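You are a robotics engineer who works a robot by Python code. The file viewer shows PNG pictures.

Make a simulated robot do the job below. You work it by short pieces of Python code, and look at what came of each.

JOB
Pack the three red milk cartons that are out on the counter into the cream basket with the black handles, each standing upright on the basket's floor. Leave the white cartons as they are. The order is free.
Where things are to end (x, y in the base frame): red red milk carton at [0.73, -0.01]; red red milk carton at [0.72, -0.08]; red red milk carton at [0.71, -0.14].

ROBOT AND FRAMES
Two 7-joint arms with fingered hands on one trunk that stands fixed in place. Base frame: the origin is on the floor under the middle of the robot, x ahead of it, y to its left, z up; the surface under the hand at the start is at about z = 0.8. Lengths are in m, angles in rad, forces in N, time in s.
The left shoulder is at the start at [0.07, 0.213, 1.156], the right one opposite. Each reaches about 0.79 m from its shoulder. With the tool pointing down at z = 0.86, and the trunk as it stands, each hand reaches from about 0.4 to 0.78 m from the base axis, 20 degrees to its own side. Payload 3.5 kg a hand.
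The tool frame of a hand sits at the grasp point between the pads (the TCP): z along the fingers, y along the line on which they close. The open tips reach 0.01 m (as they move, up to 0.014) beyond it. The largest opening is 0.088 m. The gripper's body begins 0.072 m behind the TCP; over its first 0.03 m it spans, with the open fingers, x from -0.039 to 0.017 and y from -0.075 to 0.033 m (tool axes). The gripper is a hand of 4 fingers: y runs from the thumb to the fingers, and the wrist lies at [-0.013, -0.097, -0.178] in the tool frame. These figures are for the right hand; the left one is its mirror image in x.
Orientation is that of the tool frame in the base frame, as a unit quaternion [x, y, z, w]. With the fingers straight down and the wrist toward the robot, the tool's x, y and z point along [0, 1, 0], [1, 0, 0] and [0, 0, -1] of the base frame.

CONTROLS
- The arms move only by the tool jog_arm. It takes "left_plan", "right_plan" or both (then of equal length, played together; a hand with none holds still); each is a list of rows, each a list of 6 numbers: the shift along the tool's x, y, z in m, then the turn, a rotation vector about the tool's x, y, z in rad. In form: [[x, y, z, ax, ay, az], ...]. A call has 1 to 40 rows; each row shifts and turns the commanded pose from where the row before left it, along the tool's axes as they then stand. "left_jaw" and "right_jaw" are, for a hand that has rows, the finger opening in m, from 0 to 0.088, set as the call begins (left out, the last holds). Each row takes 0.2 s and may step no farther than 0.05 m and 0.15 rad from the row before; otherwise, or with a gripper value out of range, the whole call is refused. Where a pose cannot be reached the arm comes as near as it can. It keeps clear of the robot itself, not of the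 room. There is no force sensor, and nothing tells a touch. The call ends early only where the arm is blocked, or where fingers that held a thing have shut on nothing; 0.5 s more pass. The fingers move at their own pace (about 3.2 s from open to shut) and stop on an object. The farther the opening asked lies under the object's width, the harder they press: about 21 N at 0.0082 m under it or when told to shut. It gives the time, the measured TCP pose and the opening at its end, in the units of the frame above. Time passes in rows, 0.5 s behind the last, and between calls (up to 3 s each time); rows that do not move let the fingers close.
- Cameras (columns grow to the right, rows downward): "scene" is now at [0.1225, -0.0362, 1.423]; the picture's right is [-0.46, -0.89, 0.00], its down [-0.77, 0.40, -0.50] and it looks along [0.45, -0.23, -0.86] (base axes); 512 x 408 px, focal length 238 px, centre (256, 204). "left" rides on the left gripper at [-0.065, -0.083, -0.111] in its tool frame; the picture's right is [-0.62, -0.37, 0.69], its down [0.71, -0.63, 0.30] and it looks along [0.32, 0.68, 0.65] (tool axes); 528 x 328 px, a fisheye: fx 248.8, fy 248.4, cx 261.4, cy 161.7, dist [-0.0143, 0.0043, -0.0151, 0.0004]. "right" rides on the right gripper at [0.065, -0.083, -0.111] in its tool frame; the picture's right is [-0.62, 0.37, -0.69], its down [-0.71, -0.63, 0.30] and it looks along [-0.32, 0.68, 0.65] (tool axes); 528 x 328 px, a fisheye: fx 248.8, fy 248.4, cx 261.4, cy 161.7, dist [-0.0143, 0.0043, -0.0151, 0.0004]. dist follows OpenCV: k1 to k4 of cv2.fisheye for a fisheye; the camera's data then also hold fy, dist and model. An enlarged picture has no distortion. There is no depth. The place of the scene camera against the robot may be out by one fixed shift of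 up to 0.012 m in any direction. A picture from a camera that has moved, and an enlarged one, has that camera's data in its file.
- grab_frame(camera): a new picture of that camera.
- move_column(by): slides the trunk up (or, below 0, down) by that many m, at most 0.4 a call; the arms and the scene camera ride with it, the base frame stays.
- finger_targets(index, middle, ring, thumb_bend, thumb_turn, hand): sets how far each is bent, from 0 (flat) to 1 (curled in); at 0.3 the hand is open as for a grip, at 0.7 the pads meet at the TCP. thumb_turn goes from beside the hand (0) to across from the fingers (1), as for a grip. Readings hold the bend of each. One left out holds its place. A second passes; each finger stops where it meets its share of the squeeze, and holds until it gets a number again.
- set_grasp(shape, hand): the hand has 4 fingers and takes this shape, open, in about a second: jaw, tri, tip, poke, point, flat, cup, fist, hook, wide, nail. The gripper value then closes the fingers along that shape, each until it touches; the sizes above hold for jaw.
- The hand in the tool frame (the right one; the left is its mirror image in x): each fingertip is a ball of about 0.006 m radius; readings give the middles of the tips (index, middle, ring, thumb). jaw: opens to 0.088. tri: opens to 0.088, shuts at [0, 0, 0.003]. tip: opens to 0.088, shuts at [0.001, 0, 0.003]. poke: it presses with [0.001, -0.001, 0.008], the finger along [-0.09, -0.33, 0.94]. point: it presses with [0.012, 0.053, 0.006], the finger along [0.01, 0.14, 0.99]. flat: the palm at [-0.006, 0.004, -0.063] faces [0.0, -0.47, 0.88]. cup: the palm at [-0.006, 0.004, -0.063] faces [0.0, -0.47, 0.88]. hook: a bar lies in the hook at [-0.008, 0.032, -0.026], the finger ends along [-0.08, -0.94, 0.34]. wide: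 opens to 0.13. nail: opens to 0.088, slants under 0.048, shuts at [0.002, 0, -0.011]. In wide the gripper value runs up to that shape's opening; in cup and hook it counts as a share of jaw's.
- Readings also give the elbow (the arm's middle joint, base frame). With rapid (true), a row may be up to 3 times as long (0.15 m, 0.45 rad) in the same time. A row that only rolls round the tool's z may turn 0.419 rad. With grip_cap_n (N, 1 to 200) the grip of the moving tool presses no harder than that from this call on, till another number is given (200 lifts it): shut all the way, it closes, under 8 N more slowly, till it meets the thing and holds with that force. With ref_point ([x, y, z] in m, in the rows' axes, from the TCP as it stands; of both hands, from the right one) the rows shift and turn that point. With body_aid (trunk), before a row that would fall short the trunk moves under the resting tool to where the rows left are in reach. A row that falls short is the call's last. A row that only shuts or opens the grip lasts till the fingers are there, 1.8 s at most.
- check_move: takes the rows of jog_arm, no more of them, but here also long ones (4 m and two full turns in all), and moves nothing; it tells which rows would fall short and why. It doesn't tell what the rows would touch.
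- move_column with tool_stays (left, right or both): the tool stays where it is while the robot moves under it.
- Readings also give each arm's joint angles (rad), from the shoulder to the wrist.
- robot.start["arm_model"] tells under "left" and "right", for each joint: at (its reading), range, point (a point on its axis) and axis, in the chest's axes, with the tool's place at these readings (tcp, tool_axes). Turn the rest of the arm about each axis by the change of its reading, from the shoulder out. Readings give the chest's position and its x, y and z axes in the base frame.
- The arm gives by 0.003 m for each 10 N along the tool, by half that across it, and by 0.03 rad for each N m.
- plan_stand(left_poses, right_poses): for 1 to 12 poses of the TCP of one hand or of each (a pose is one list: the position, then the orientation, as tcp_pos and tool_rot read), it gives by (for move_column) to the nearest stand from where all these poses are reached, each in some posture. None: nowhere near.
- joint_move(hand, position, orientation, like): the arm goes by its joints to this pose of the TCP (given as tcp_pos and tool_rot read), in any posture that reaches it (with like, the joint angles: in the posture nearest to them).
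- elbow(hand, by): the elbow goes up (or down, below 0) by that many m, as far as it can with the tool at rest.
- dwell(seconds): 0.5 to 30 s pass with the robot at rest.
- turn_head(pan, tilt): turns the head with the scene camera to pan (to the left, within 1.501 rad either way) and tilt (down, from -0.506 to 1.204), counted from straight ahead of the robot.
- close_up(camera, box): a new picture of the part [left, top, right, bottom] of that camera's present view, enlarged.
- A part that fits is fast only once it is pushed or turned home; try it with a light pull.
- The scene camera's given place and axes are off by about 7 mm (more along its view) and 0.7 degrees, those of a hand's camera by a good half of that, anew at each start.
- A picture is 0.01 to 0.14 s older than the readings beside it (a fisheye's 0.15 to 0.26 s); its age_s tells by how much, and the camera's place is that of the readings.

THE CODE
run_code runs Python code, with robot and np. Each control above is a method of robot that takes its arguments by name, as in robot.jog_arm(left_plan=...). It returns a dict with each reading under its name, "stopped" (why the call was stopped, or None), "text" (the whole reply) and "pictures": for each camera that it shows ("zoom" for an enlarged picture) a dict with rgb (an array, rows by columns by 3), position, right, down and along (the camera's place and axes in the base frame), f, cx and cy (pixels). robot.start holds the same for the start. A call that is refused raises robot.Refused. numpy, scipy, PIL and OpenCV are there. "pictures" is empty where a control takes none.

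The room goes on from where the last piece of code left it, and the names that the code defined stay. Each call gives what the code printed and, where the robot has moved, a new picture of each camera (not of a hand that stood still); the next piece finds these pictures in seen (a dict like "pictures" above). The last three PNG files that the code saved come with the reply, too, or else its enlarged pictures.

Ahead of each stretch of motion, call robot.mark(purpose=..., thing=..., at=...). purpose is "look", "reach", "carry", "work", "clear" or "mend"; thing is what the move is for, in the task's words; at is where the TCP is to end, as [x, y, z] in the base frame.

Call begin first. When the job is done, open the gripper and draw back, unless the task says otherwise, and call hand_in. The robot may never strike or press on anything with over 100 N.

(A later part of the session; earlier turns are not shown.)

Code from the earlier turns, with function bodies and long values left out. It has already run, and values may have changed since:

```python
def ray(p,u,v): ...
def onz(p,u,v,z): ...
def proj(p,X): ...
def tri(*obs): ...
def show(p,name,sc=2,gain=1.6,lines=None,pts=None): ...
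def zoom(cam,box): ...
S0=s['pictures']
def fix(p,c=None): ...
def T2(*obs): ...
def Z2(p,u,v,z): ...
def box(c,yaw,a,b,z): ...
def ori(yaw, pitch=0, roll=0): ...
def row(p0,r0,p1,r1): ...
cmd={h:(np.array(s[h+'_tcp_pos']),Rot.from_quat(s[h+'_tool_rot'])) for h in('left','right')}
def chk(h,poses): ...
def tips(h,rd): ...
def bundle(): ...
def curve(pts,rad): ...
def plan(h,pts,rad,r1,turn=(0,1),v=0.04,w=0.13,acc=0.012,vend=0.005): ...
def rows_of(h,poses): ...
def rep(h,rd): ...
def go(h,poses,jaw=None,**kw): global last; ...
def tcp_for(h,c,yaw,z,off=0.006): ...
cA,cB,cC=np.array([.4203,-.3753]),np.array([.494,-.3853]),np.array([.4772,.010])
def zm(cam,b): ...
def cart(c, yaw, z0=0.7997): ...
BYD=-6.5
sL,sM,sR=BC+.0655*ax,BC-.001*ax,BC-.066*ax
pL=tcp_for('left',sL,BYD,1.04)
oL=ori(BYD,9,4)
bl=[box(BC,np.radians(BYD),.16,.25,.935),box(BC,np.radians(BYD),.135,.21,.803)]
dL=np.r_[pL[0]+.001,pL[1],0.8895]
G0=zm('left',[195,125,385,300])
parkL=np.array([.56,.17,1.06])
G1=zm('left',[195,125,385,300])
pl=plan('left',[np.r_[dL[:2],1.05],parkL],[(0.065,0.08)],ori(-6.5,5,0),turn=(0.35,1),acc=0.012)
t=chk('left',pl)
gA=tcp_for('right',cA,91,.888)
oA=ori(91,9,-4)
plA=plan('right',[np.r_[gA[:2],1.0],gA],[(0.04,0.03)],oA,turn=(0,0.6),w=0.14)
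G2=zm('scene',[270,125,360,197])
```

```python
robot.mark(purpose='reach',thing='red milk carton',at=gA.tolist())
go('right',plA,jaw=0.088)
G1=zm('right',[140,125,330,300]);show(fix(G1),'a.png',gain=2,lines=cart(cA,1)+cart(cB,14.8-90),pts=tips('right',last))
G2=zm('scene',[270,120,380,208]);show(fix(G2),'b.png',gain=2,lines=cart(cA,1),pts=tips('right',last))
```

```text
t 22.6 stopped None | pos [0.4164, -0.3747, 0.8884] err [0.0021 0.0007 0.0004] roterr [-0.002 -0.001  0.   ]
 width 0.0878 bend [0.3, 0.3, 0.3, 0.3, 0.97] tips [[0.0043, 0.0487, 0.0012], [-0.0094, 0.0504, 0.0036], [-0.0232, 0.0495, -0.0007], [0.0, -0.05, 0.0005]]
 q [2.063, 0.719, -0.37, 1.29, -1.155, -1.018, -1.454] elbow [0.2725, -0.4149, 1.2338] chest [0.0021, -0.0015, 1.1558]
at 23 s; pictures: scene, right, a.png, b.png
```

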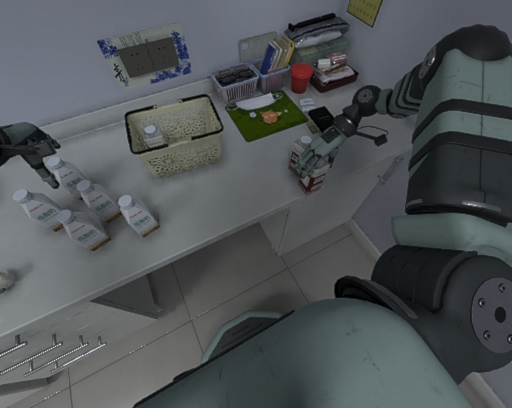

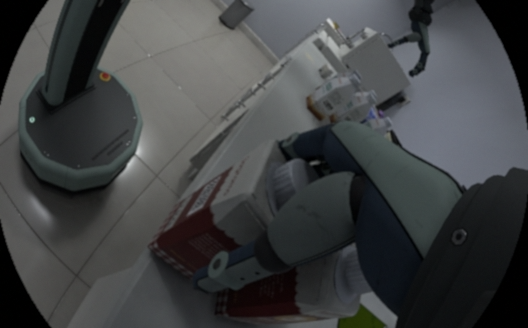

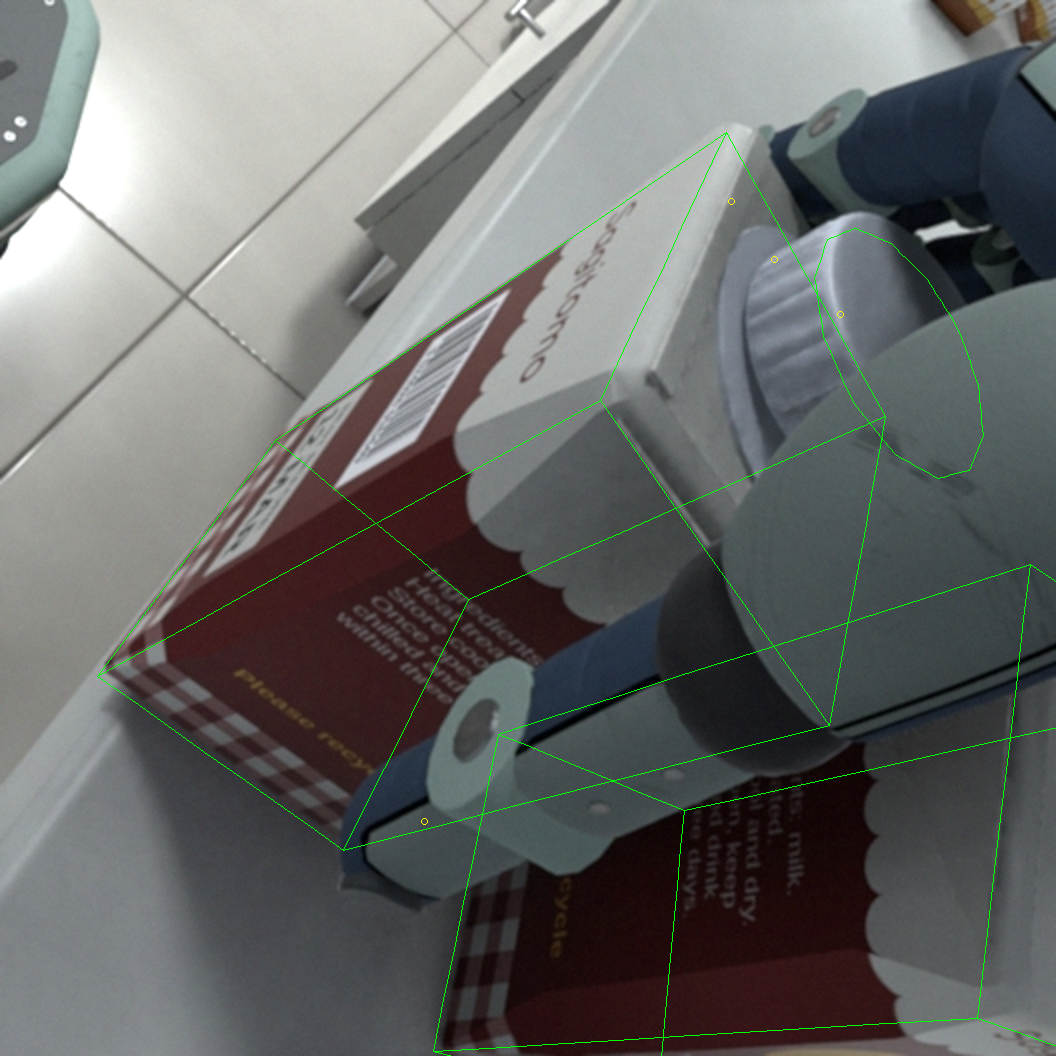

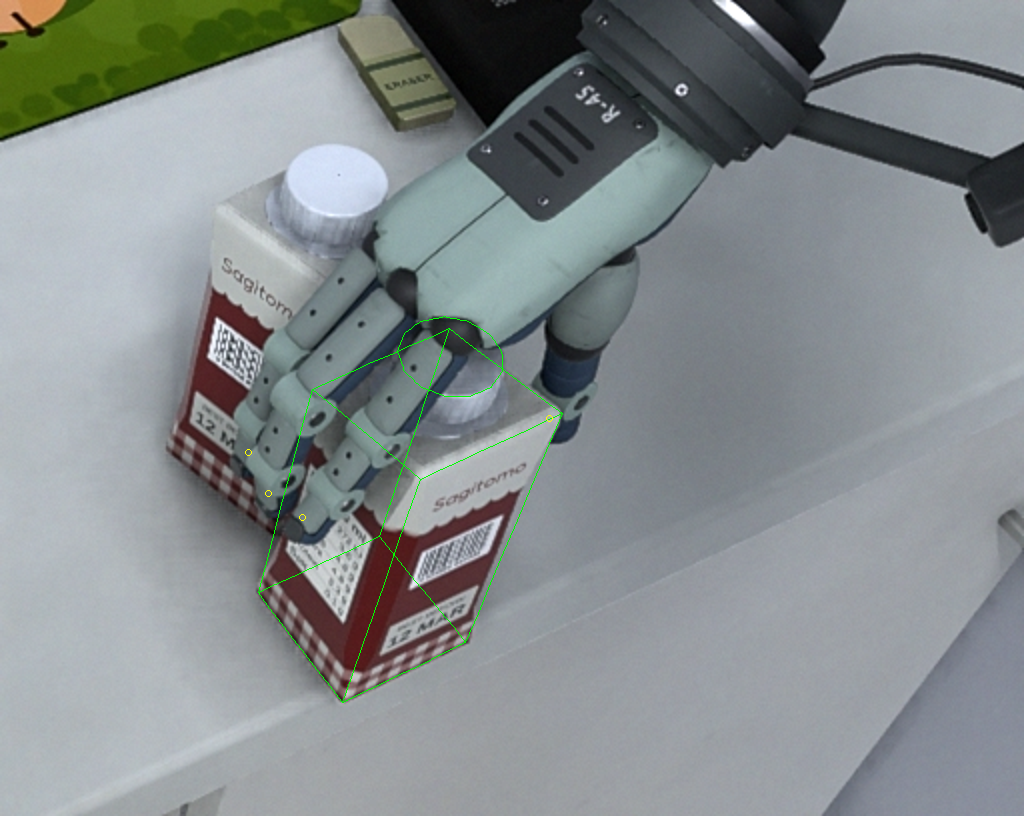

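```python
go('right',[cmd['right']],jaw=0.0,grip_cap_n=14)
G1=zm('right',[140,125,330,300]);show(fix(G1),'a.png',gain=2,lines=cart(cA,1),pts=tips('right',last))
G2=zm('scene',[270,120,380,208]);show(fix(G2),'b.png',gain=2,lines=cart(cA,1),pts=tips('right',last))
G3=zm('scene',[115,85,235,181]);show(fix(G3),'c.png',gain=1.6,lines=cart(sL,BYD,.8035))
```

```text
t 24.7 stopped None | pos [0.4168, -0.3752, 0.8884] err [0.0025 0.0002 0.0004] roterr [-0.004 -0.001  0.002]
 width 0.0466 bend [0.48, 0.48, 0.48, 0.49, 1.0] tips [[0.0054, 0.0305, 0.003], [-0.0087, 0.0302, 0.0036], [-0.0226, 0.0311, -0.0005], [0.001, -0.0301, 0.003]]
 q [2.063, 0.721, -0.368, 1.286, -1.154, -1.019, -1.452] elbow [0.2725, -0.4149, 1.2338] chest [0.0021, -0.0015, 1.1557]
at 25 s; pictures: scene, right, a.png, b.png, c.png
```

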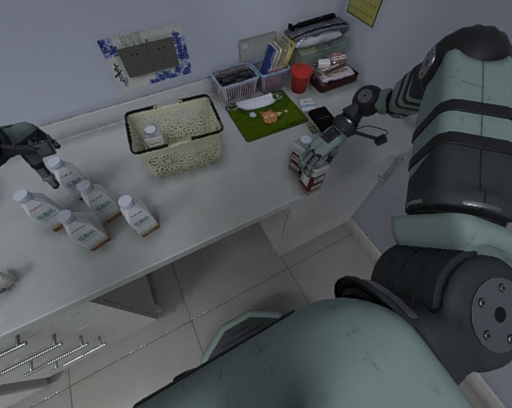

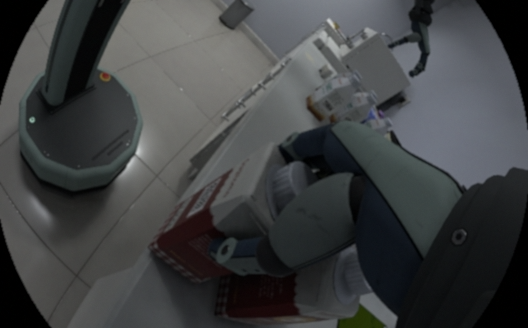

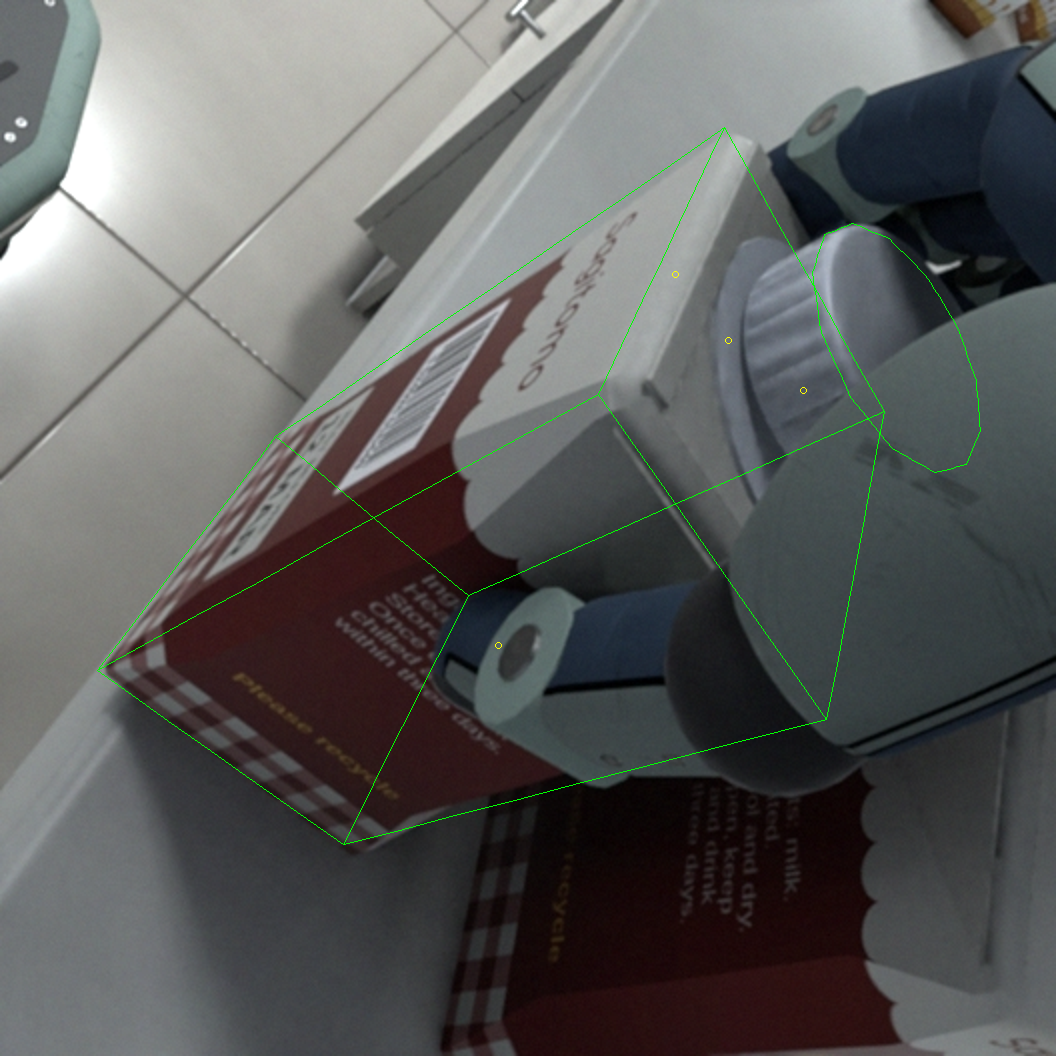

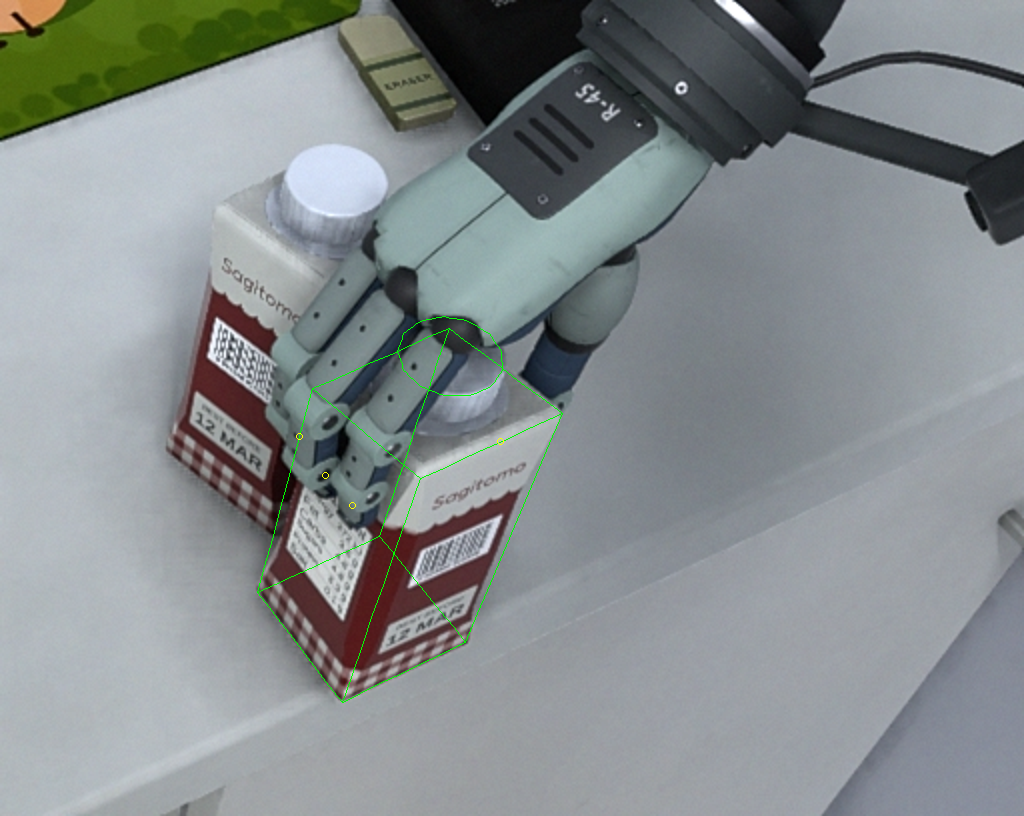

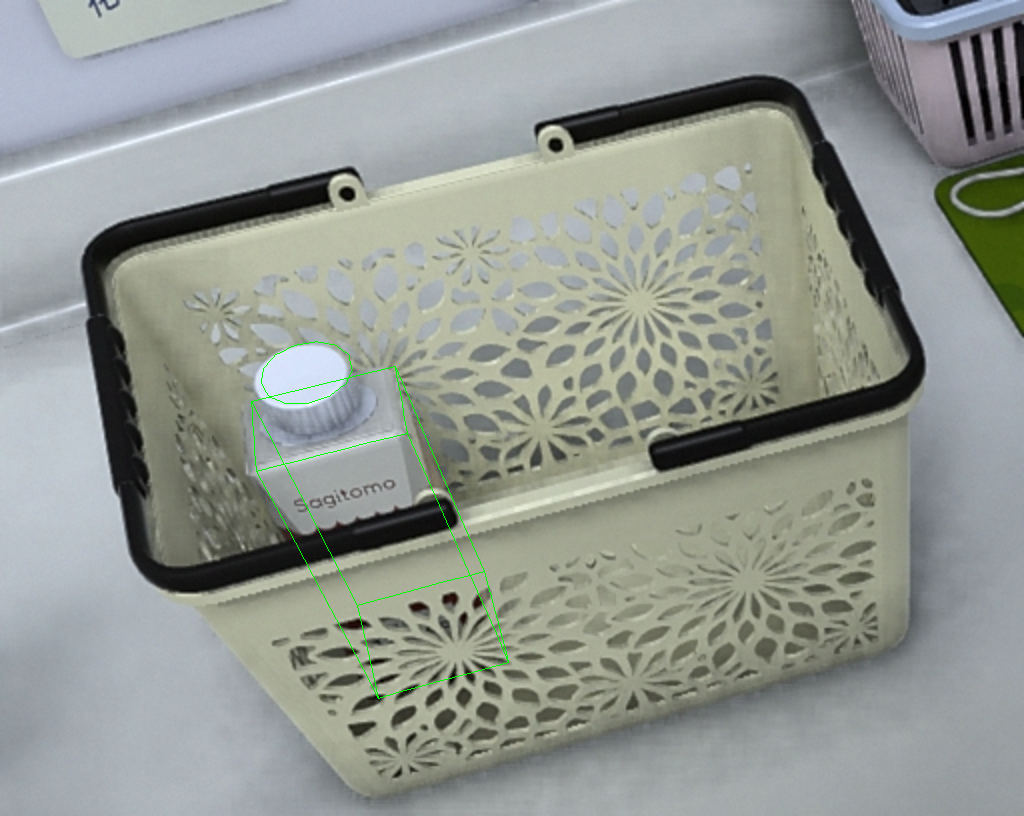

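```python
pM=tcp_for('right',sM,BYD,1.04,off=0.004); oR=ori(BYD,9,-4)
pl=plan('right',[np.r_[gA[:2],1.072],np.r_[pM[:2],1.072],pM],[(0.075,0.08),(0.05,0.03)],oR,turn=(0.23,0.9),acc=0.01)
print(len(pl),np.array([p for p,_ in pl]).round(3)); t=chk('right',pl);print(t)
if t.startswith('every row'):
    robot.mark(purpose='carry',thing='red milk carton',at=[float(pM[0]),float(pM[1]),0.89])
    go('right',pl)
    G1=zm('right',[140,125,330,300]);show(fix(G1),'a.png',gain=2,lines=cart(sM,BYD-90,.7997+1.04-.888)+cart(sL,BYD,.8035))
    G2=zm('scene',[115,65,245,169]);show(fix(G2),'b.png',gain=2,lines=cart(sM,BYD-90,.7997+1.04-.888))
```

```text
23 [[ 0.414 -0.375  0.895]
 [ 0.414 -0.375  0.912]
 [ 0.414 -0.375  0.939]
 [ 0.414 -0.375  0.975]
 [ 0.415 -0.374  1.015]
 [ 0.427 -0.363  1.05 ]
 [ 0.45  -0.341  1.069]
 [ 0.472 -0.319  1.072]
 [ 0.492 -0.299  1.072]
 [ 0.51  -0.281  1.072]
 [ 0.528 -0.264  1.072]
 [ 0.546 -0.246  1.072]
 [ 0.563 -0.229  1.072]
 [ 0.581 -0.212  1.072]
 [ 0.599 -0.193  1.072]
 [ 0.619 -0.174  1.072]
 [ 0.641 -0.153  1.072]
 [ 0.667 -0.127  1.072]
 [ 0.69  -0.104  1.072]
 [ 0.708 -0.086  1.067]
 [ 0.719 -0.076  1.056]
 [ 0.721 -0.074  1.045]
 [ 0.721 -0.074  1.04 ]]
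every row is in reach
right fingertips at the last pose, as now bent (base frame): [[0.752, -0.071, 1.042], [0.75, -0.084, 1.041], [0.749, -0.099, 1.044], [0.692, -0.068, 1.033]]
t 29.8 stopped None | pos [0.7205, -0.0693, 1.0398] err [-0.0008  0.0042 -0.0002] roterr [0.003 0.    0.004]
 width 0.0448 bend [0.49, 0.49, 0.49, 0.54, 1.0] tips [[0.0054, 0.0297, 0.0027], [-0.01, 0.0302, 0.0036], [-0.0232, 0.0303, 0.0002], [0.0001, -0.0299, 0.0016]]
 q [2.199, -0.284, 0.035, 1.047, 0.119, -0.356, 0.361] elbow [0.3164, -0.1307, 1.2985] chest [0.0043, 0.0009, 1.1557]
at 30 s; pictures: scene, right, a.png, b.png
```

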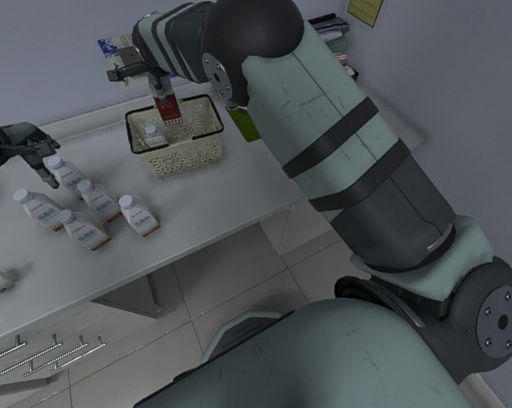

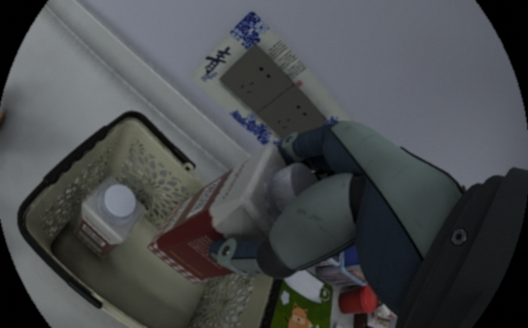

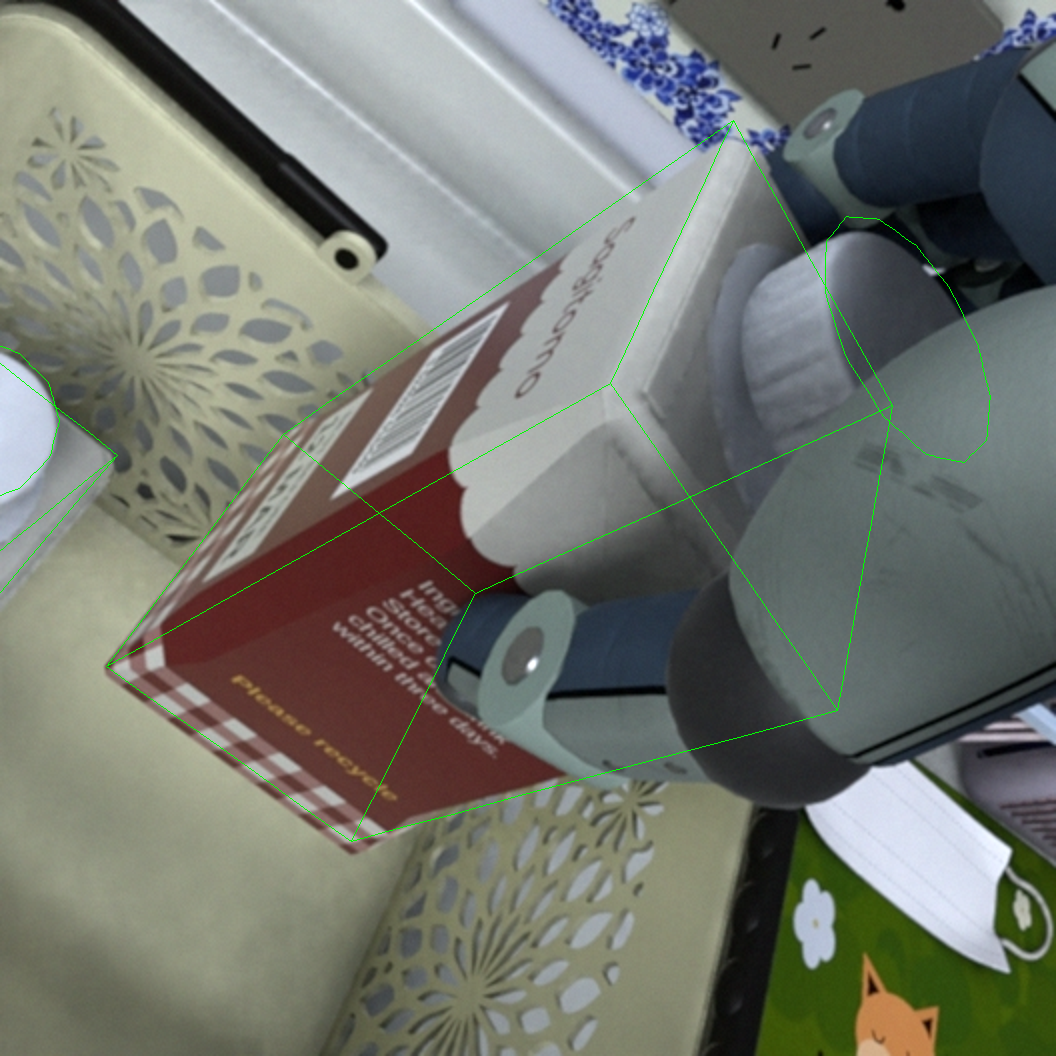

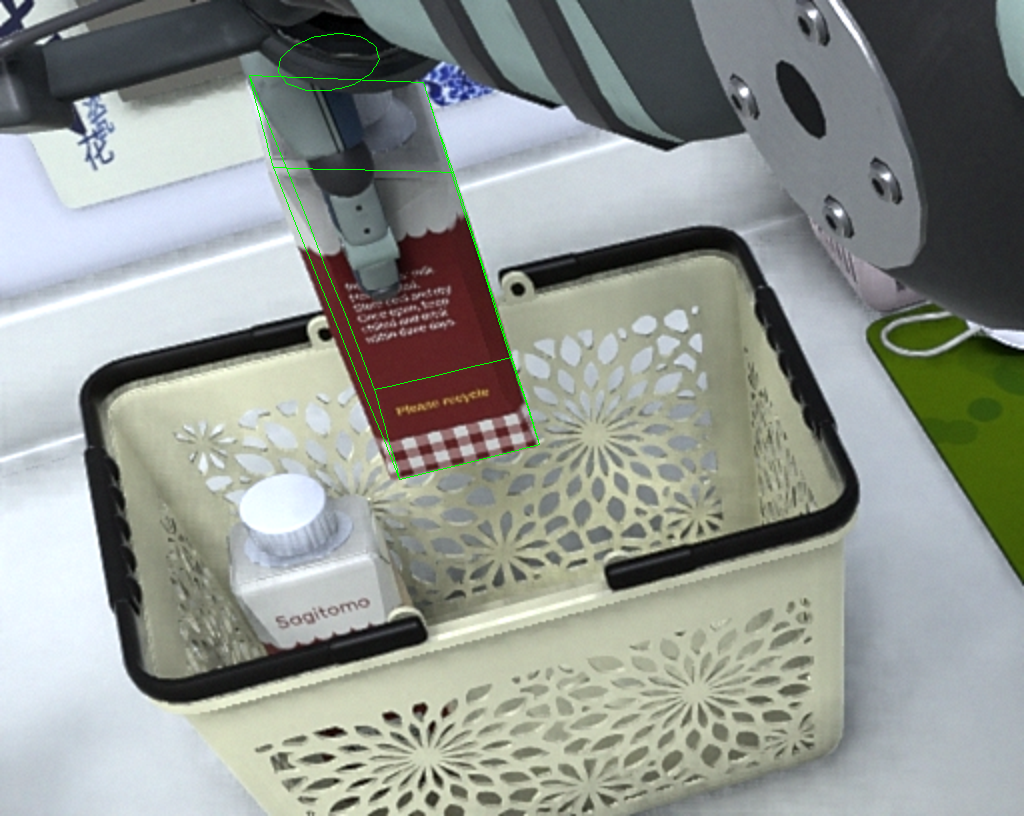

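```python
dM=np.r_[pM[:2],0.8895]
pl=plan('right',[dM],[],oR,acc=0.009,v=0.03,vend=0.003)
t=chk('right',pl);print(t)
if t.startswith('every row'):
    go('right',pl)
    G1=zm('right',[140,125,330,300]);show(fix(G1),'a.png',gain=2.5,lines=cart(sM,BYD-90,.8035))
```

```text
every row is in reach
right fingertips at the last pose, as now bent (base frame): [[0.751, -0.07, 0.892], [0.75, -0.085, 0.891], [0.748, -0.098, 0.893], [0.692, -0.068, 0.883]]
t 32.0 stopped None | pos [0.7218, -0.0695, 0.8916] err [0.0005 0.004  0.0021] roterr [ 0.001 -0.001  0.004]
 width 0.0446 bend [0.49, 0.49, 0.49, 0.55, 1.0] tips [[0.0054, 0.0297, 0.0027], [-0.01, 0.0302, 0.0036], [-0.0232, 0.0303, 0.0002], [0.0001, -0.0299, 0.0016]]
 q [1.868, -0.278, 0.052, 0.949, 0.211, -0.124, 0.321] elbow [0.3482, -0.1288, 1.2095] chest [0.0035, 0.0014, 1.1542]
at 32 s; pictures: scene, right, a.png
```

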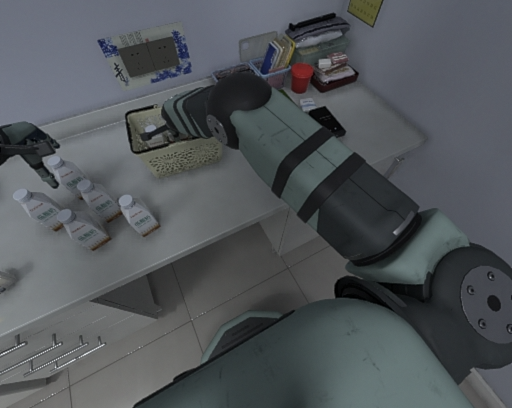

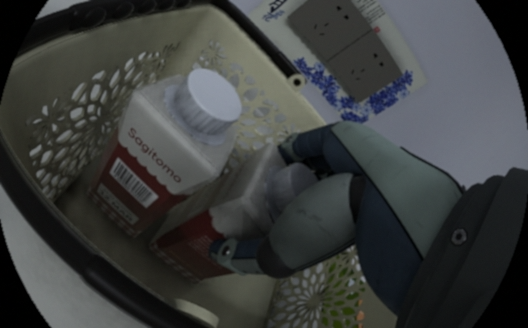

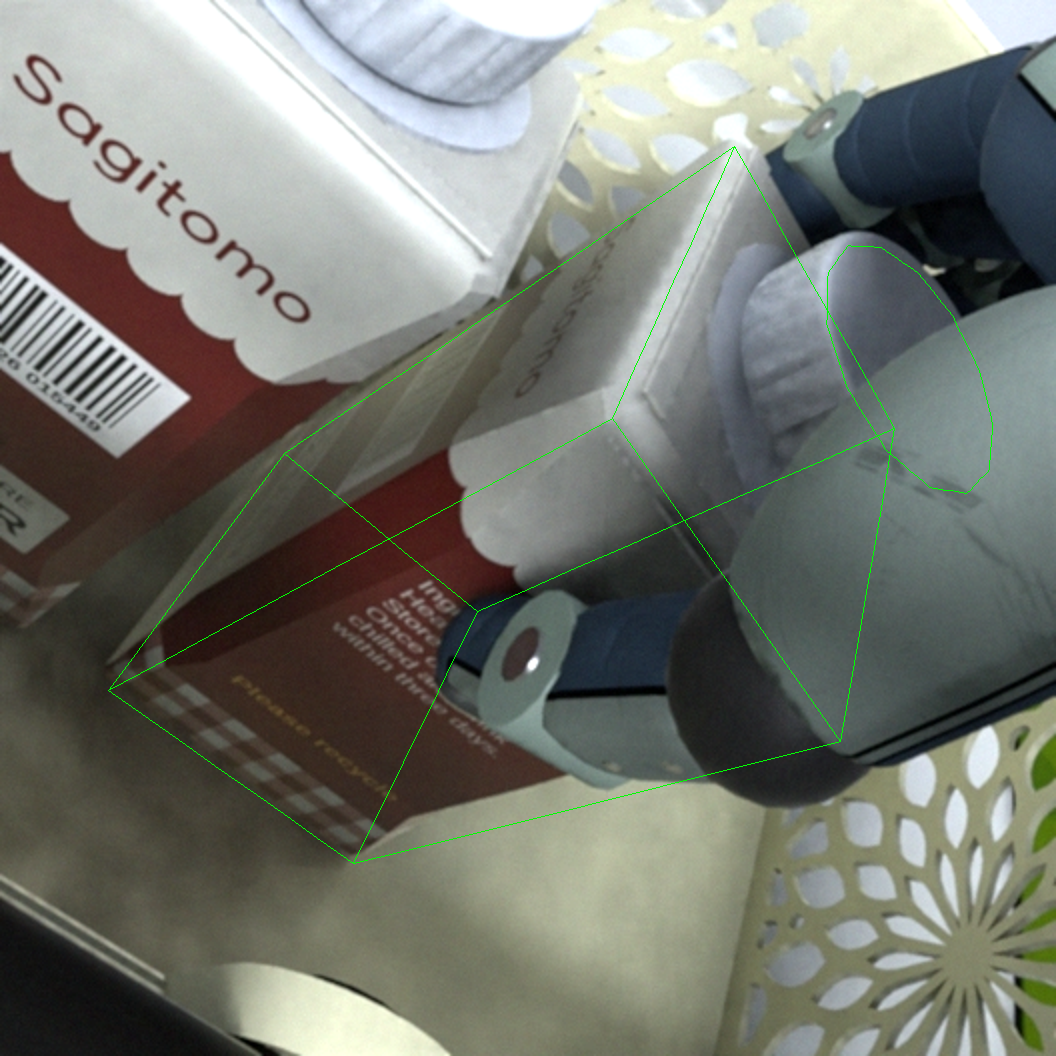

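```python
robot.mark(purpose='clear',thing='red milk carton',at=[float(dM[0]),float(dM[1]),0.99])
go('right',[cmd['right']],jaw=0.08)
G1=zm('right',[140,125,330,300]);show(fix(G1),'a.png',gain=2.5,lines=cart(sM,BYD-90,.8035))
```

```text
t 34.3 stopped None | pos [0.7209, -0.0714, 0.8899] err [-0.0004  0.0021  0.0004] roterr [ 0.001 -0.001  0.004]
 width 0.0798 bend [0.34, 0.34, 0.34, 0.33, 0.97] tips [[0.004, 0.0446, 0.0045], [-0.0091, 0.0462, 0.0037], [-0.0234, 0.0456, 0.0009], [-0.0004, -0.0474, 0.0018]]
 q [1.871, -0.274, 0.052, 0.96, 0.208, -0.119, 0.319] elbow [0.3509, -0.133, 1.2126] chest [0.0034, 0.0012, 1.1541]
at 34 s; pictures: scene, right, a.png
```

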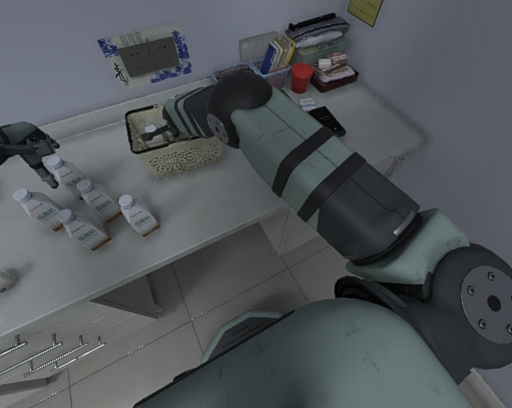

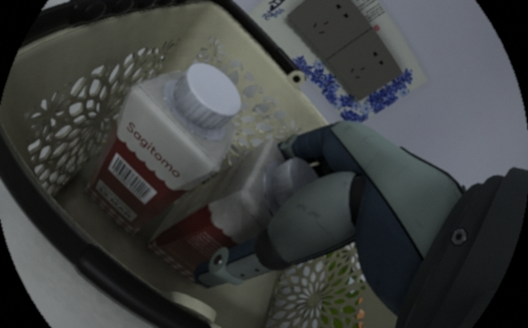

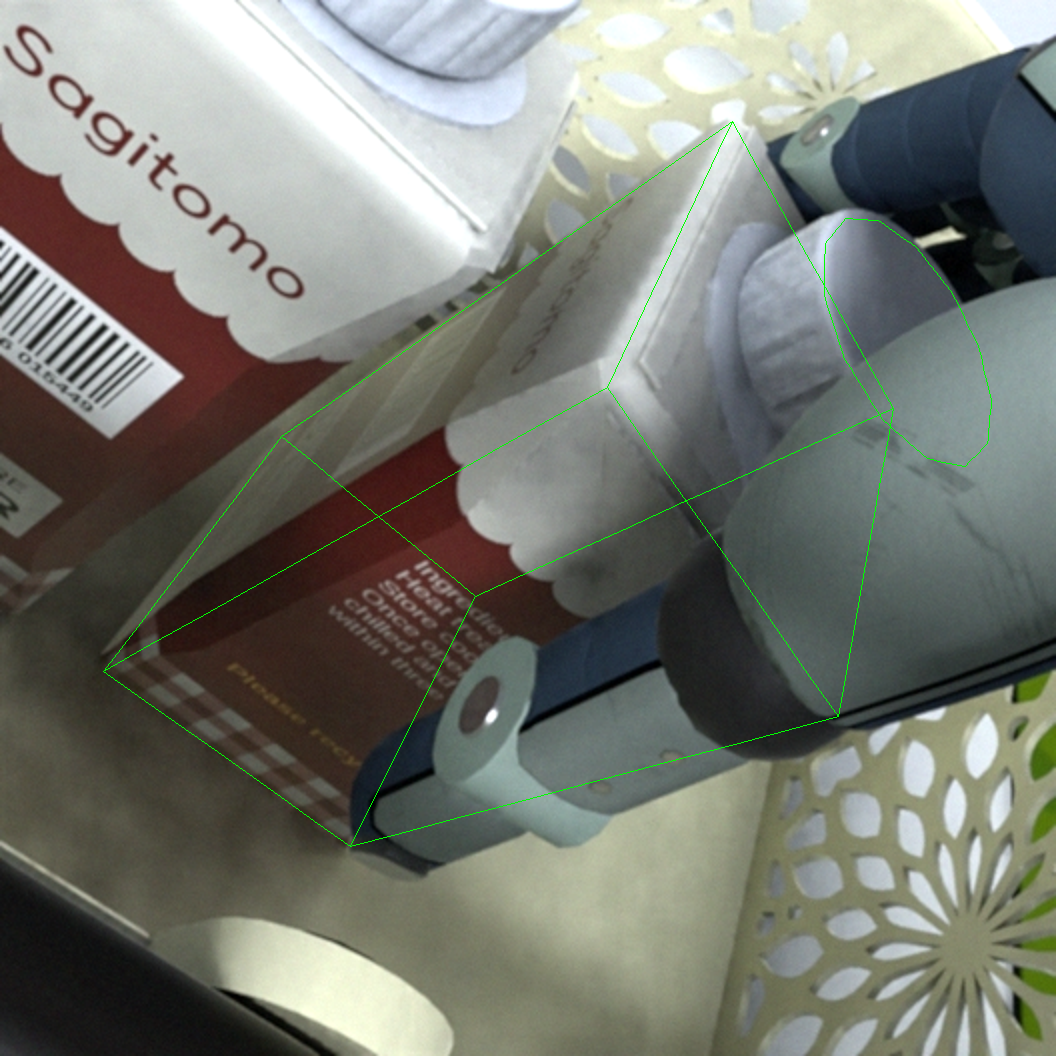

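```python
gB=tcp_for('right',cB,14.8,.888); oB=ori(14.8,9,-4)
pl=plan('right',[np.r_[dM[:2],1.025],np.r_[gB[:2],1.025],gB],[(0.055,0.07),(0.08,0.055)],oB,turn=(0.2,0.75),acc=0.011)
print(len(pl),np.array([p for p,_ in pl]).round(3)); t=chk('right',pl);print(t)
if t.startswith('every row'):
    robot.mark(purpose='reach',thing='red milk carton',at=gB.tolist())
    go('right',pl,jaw=0.088)
    G1=zm('right',[140,125,330,300]);show(fix(G1),'a.png',gain=2,lines=cart(cB,14.8-90),pts=tips('right',last))
    G3=zm('scene',[115,85,235,181]);show(fix(G3),'c.png',gain=1.6,lines=cart(sL,BYD,.8035)+cart(sM,BYD-90,.8035)+bl)
```

```text
20 [[ 0.721 -0.074  0.897]
 [ 0.721 -0.074  0.915]
 [ 0.721 -0.074  0.943]
 [ 0.721 -0.074  0.981]
 [ 0.71  -0.089  1.013]
 [ 0.688 -0.118  1.024]
 [ 0.666 -0.148  1.025]
 [ 0.643 -0.179  1.025]
 [ 0.62  -0.209  1.025]
 [ 0.597 -0.24   1.025]
 [ 0.574 -0.27   1.025]
 [ 0.552 -0.3    1.025]
 [ 0.529 -0.331  1.024]
 [ 0.507 -0.36   1.014]
 [ 0.493 -0.378  0.985]
 [ 0.492 -0.379  0.951]
 [ 0.492 -0.379  0.924]
 [ 0.492 -0.379  0.905]
 [ 0.492 -0.379  0.893]
 [ 0.492 -0.379  0.888]]
every row is in reach
right fingertips at the last pose, as now bent (base frame): [[0.536, -0.363, 0.891], [0.54, -0.376, 0.891], [0.544, -0.39, 0.893], [0.449, -0.39, 0.878]]
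t 38.8 stopped None | pos [0.4931, -0.3815, 0.8883] err [ 0.0006 -0.002   0.0003] roterr [ 0.001 -0.004  0.008]
 width 0.0878 bend [0.3, 0.3, 0.3, 0.33, 0.97] tips [[0.0047, 0.0483, 0.0019], [-0.0095, 0.0498, 0.0031], [-0.0238, 0.0497, 0.0004], [-0.0004, -0.0511, 0.001]]
 q [2.381, 0.667, -0.431, 1.859, -0.597, 0.072, -0.949] elbow [0.2447, -0.4055, 1.3002] chest [0.0042, -0.0013, 1.1555]
at 39 s; pictures: scene, right, a.png, c.png
```

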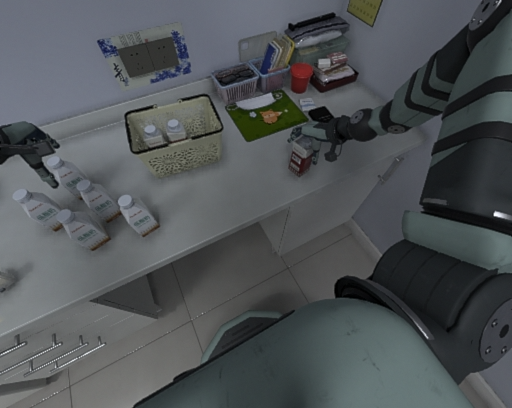

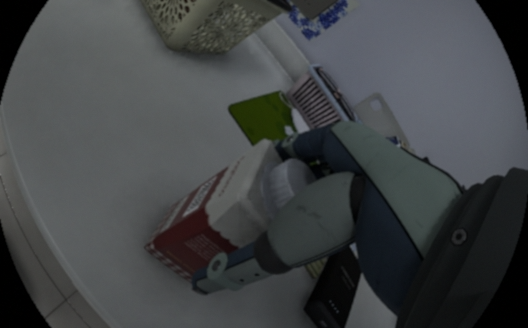

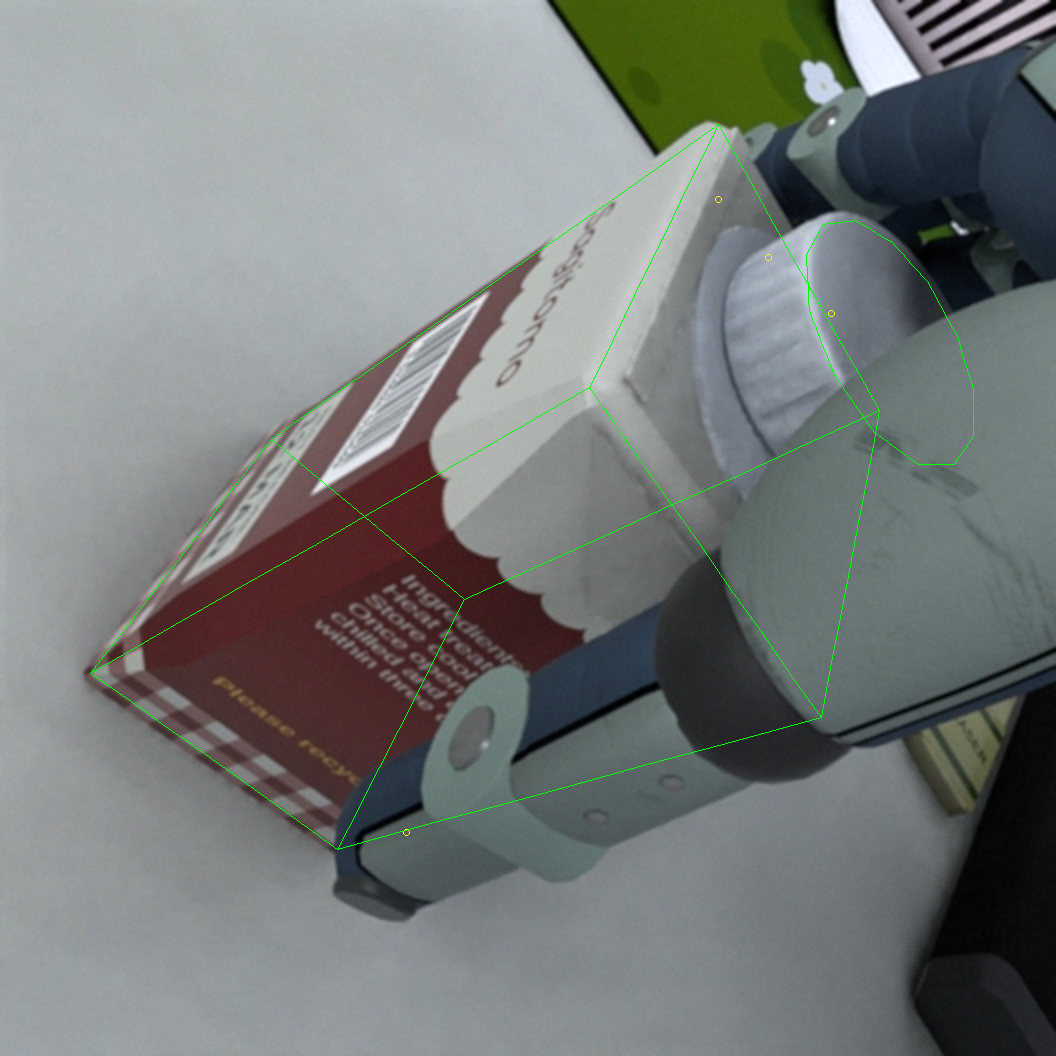

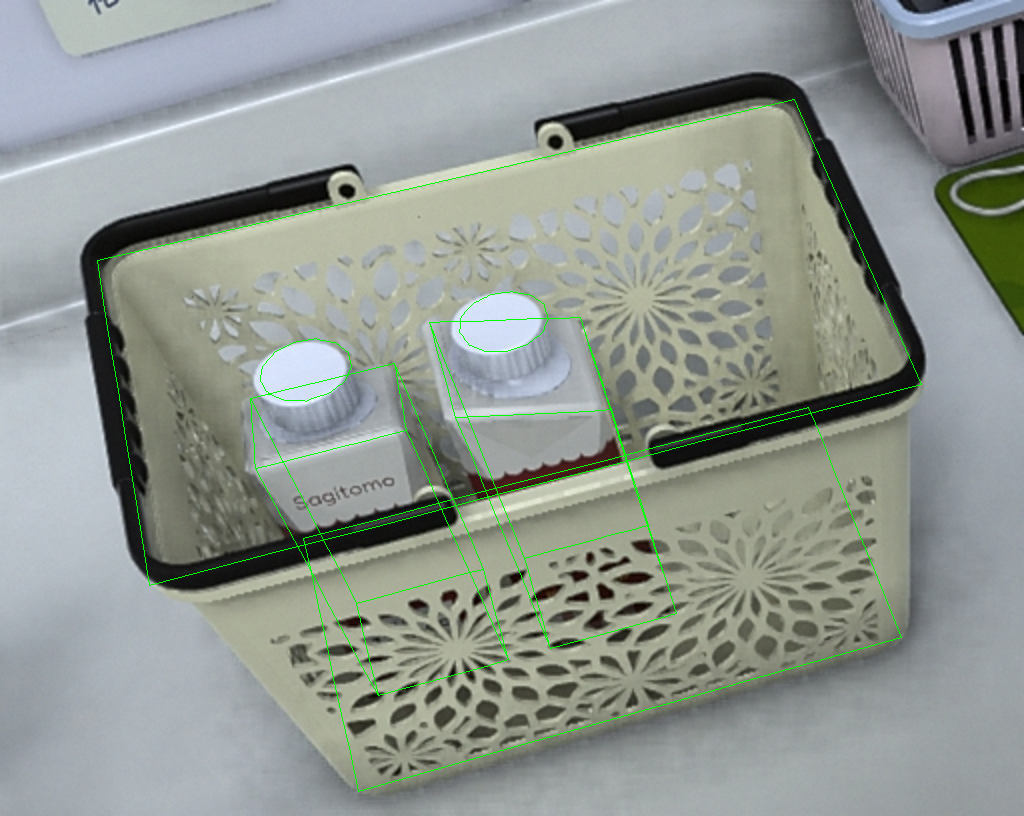

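```python
gB2=tcp_for('right',cB,14.8,.888,off=0.008)
go('right',[(gB2,oB)]*8,jaw=0.0,grip_cap_n=14)
G1=zm('right',[140,125,330,300]);show(fix(G1),'a.png',gain=2,lines=cart(cB,14.8-90),pts=tips('right',last))
G2=zm('scene',[265,110,365,190]);show(fix(G2),'b.png',gain=2,lines=cart(cB,14.8-90),pts=tips('right',last))
```

```text
t 41.6 stopped None | pos [0.4923, -0.3773, 0.8877] err [ 0.0003  0.0003 -0.0003] roterr [0.003 0.003 0.005]
 width 0.0459 bend [0.52, 0.52, 0.51, 0.48, 1.0] tips [[0.0047, 0.026, 0.0025], [-0.0109, 0.0263, 0.0029], [-0.0229, 0.0272, 0.0004], [0.0001, -0.0326, 0.002]]
 q [2.381, 0.658, -0.426, 1.869, -0.59, 0.079, -0.944] elbow [0.2444, -0.4035, 1.3015] chest [0.0042, -0.0015, 1.1554]
at 42 s; pictures: scene, right, a.png, b.png
```

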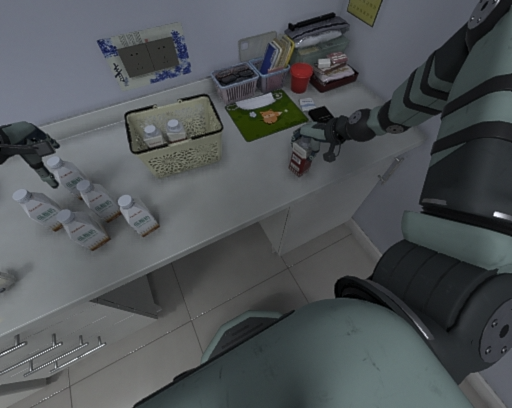

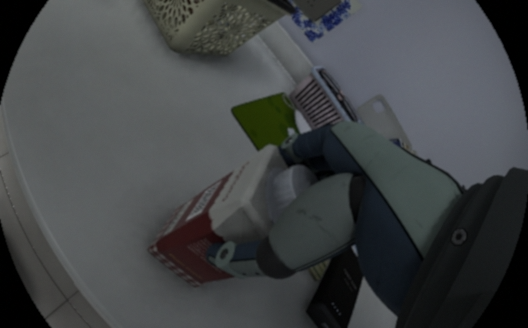

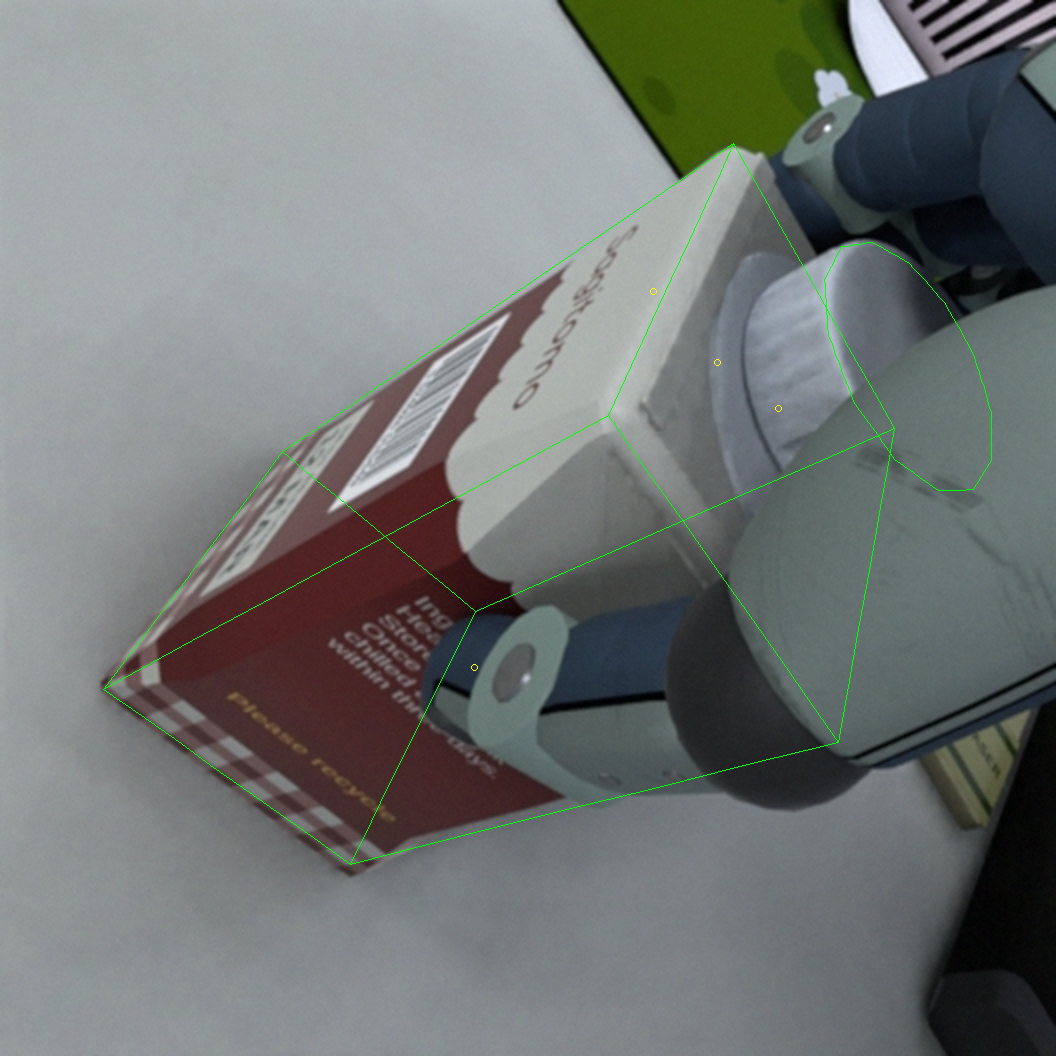

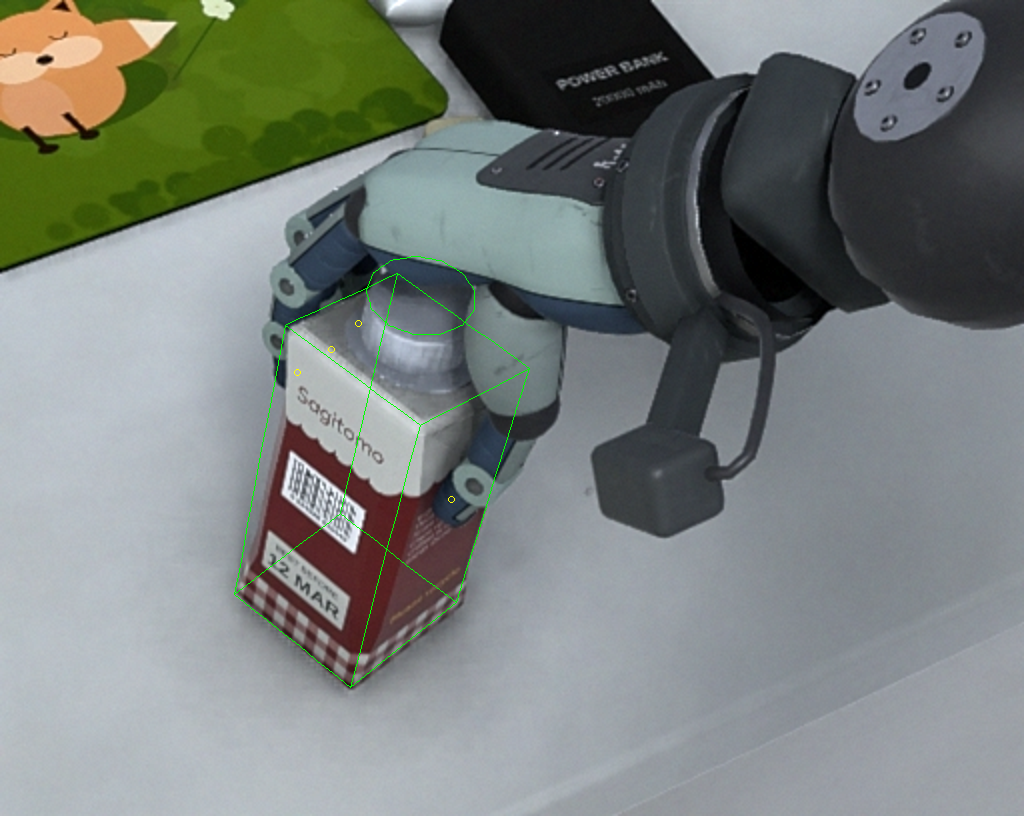

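```python
pR=tcp_for('right',sR,BYD,1.04,off=0.0062)
pl=plan('right',[np.r_[gB2[:2],1.07],np.r_[pR[:2],1.07],pR],[(0.125,0.14),(0.042,0.028)],oR,turn=(0.15,0.85),acc=0.01)
print(len(pl),np.array([p for p,_ in pl]).round(3)); t=chk('right',pl);print(t)
if t.startswith('every row'):
    robot.mark(purpose='carry',thing='red milk carton',at=[float(pR[0]),float(pR[1]),0.889])
    go('right',pl)
    G1=zm('right',[140,125,330,300]);show(fix(G1),'a.png',gain=2,lines=cart(sR,BYD-90,.7997+1.04-.888))
    G2=zm('scene',[115,65,245,169]);show(fix(G2),'b.png',gain=2,lines=cart(sR,BYD-90,.7997+1.04-.888))
```

```text
17 [[ 0.492 -0.378  0.895]
 [ 0.492 -0.378  0.911]
 [ 0.492 -0.378  0.936]
 [ 0.493 -0.376  0.972]
 [ 0.5   -0.369  1.008]
 [ 0.515 -0.352  1.038]
 [ 0.537 -0.328  1.058]
 [ 0.562 -0.301  1.068]
 [ 0.588 -0.274  1.07 ]
 [ 0.613 -0.246  1.07 ]
 [ 0.639 -0.218  1.07 ]
 [ 0.665 -0.19   1.07 ]
 [ 0.686 -0.167  1.07 ]
 [ 0.702 -0.149  1.066]
 [ 0.712 -0.138  1.056]
 [ 0.714 -0.136  1.045]
 [ 0.714 -0.136  1.04 ]]
every row is in reach
right fingertips at the last pose, as now bent (base frame): [[0.741, -0.132, 1.042], [0.74, -0.147, 1.041], [0.738, -0.16, 1.043], [0.682, -0.13, 1.033]]
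t 46.2 stopped None | pos [0.7139, -0.1342, 1.0406] err [-0.0003  0.0017  0.0006] roterr [-0.002 -0.004  0.005]
 width 0.0451 bend [0.51, 0.51, 0.51, 0.47, 1.0] tips [[0.0047, 0.026, 0.0025], [-0.0091, 0.0271, 0.0042], [-0.0229, 0.0272, 0.0004], [-0.0016, -0.0334, 0.0029]]
 q [2.262, -0.161, 0.012, 1.192, 0.063, -0.264, 0.265] elbow [0.3137, -0.1659, 1.316] chest [0.0051, 0.0007, 1.1547]
at 46 s; pictures: scene, right, a.png, b.png
```

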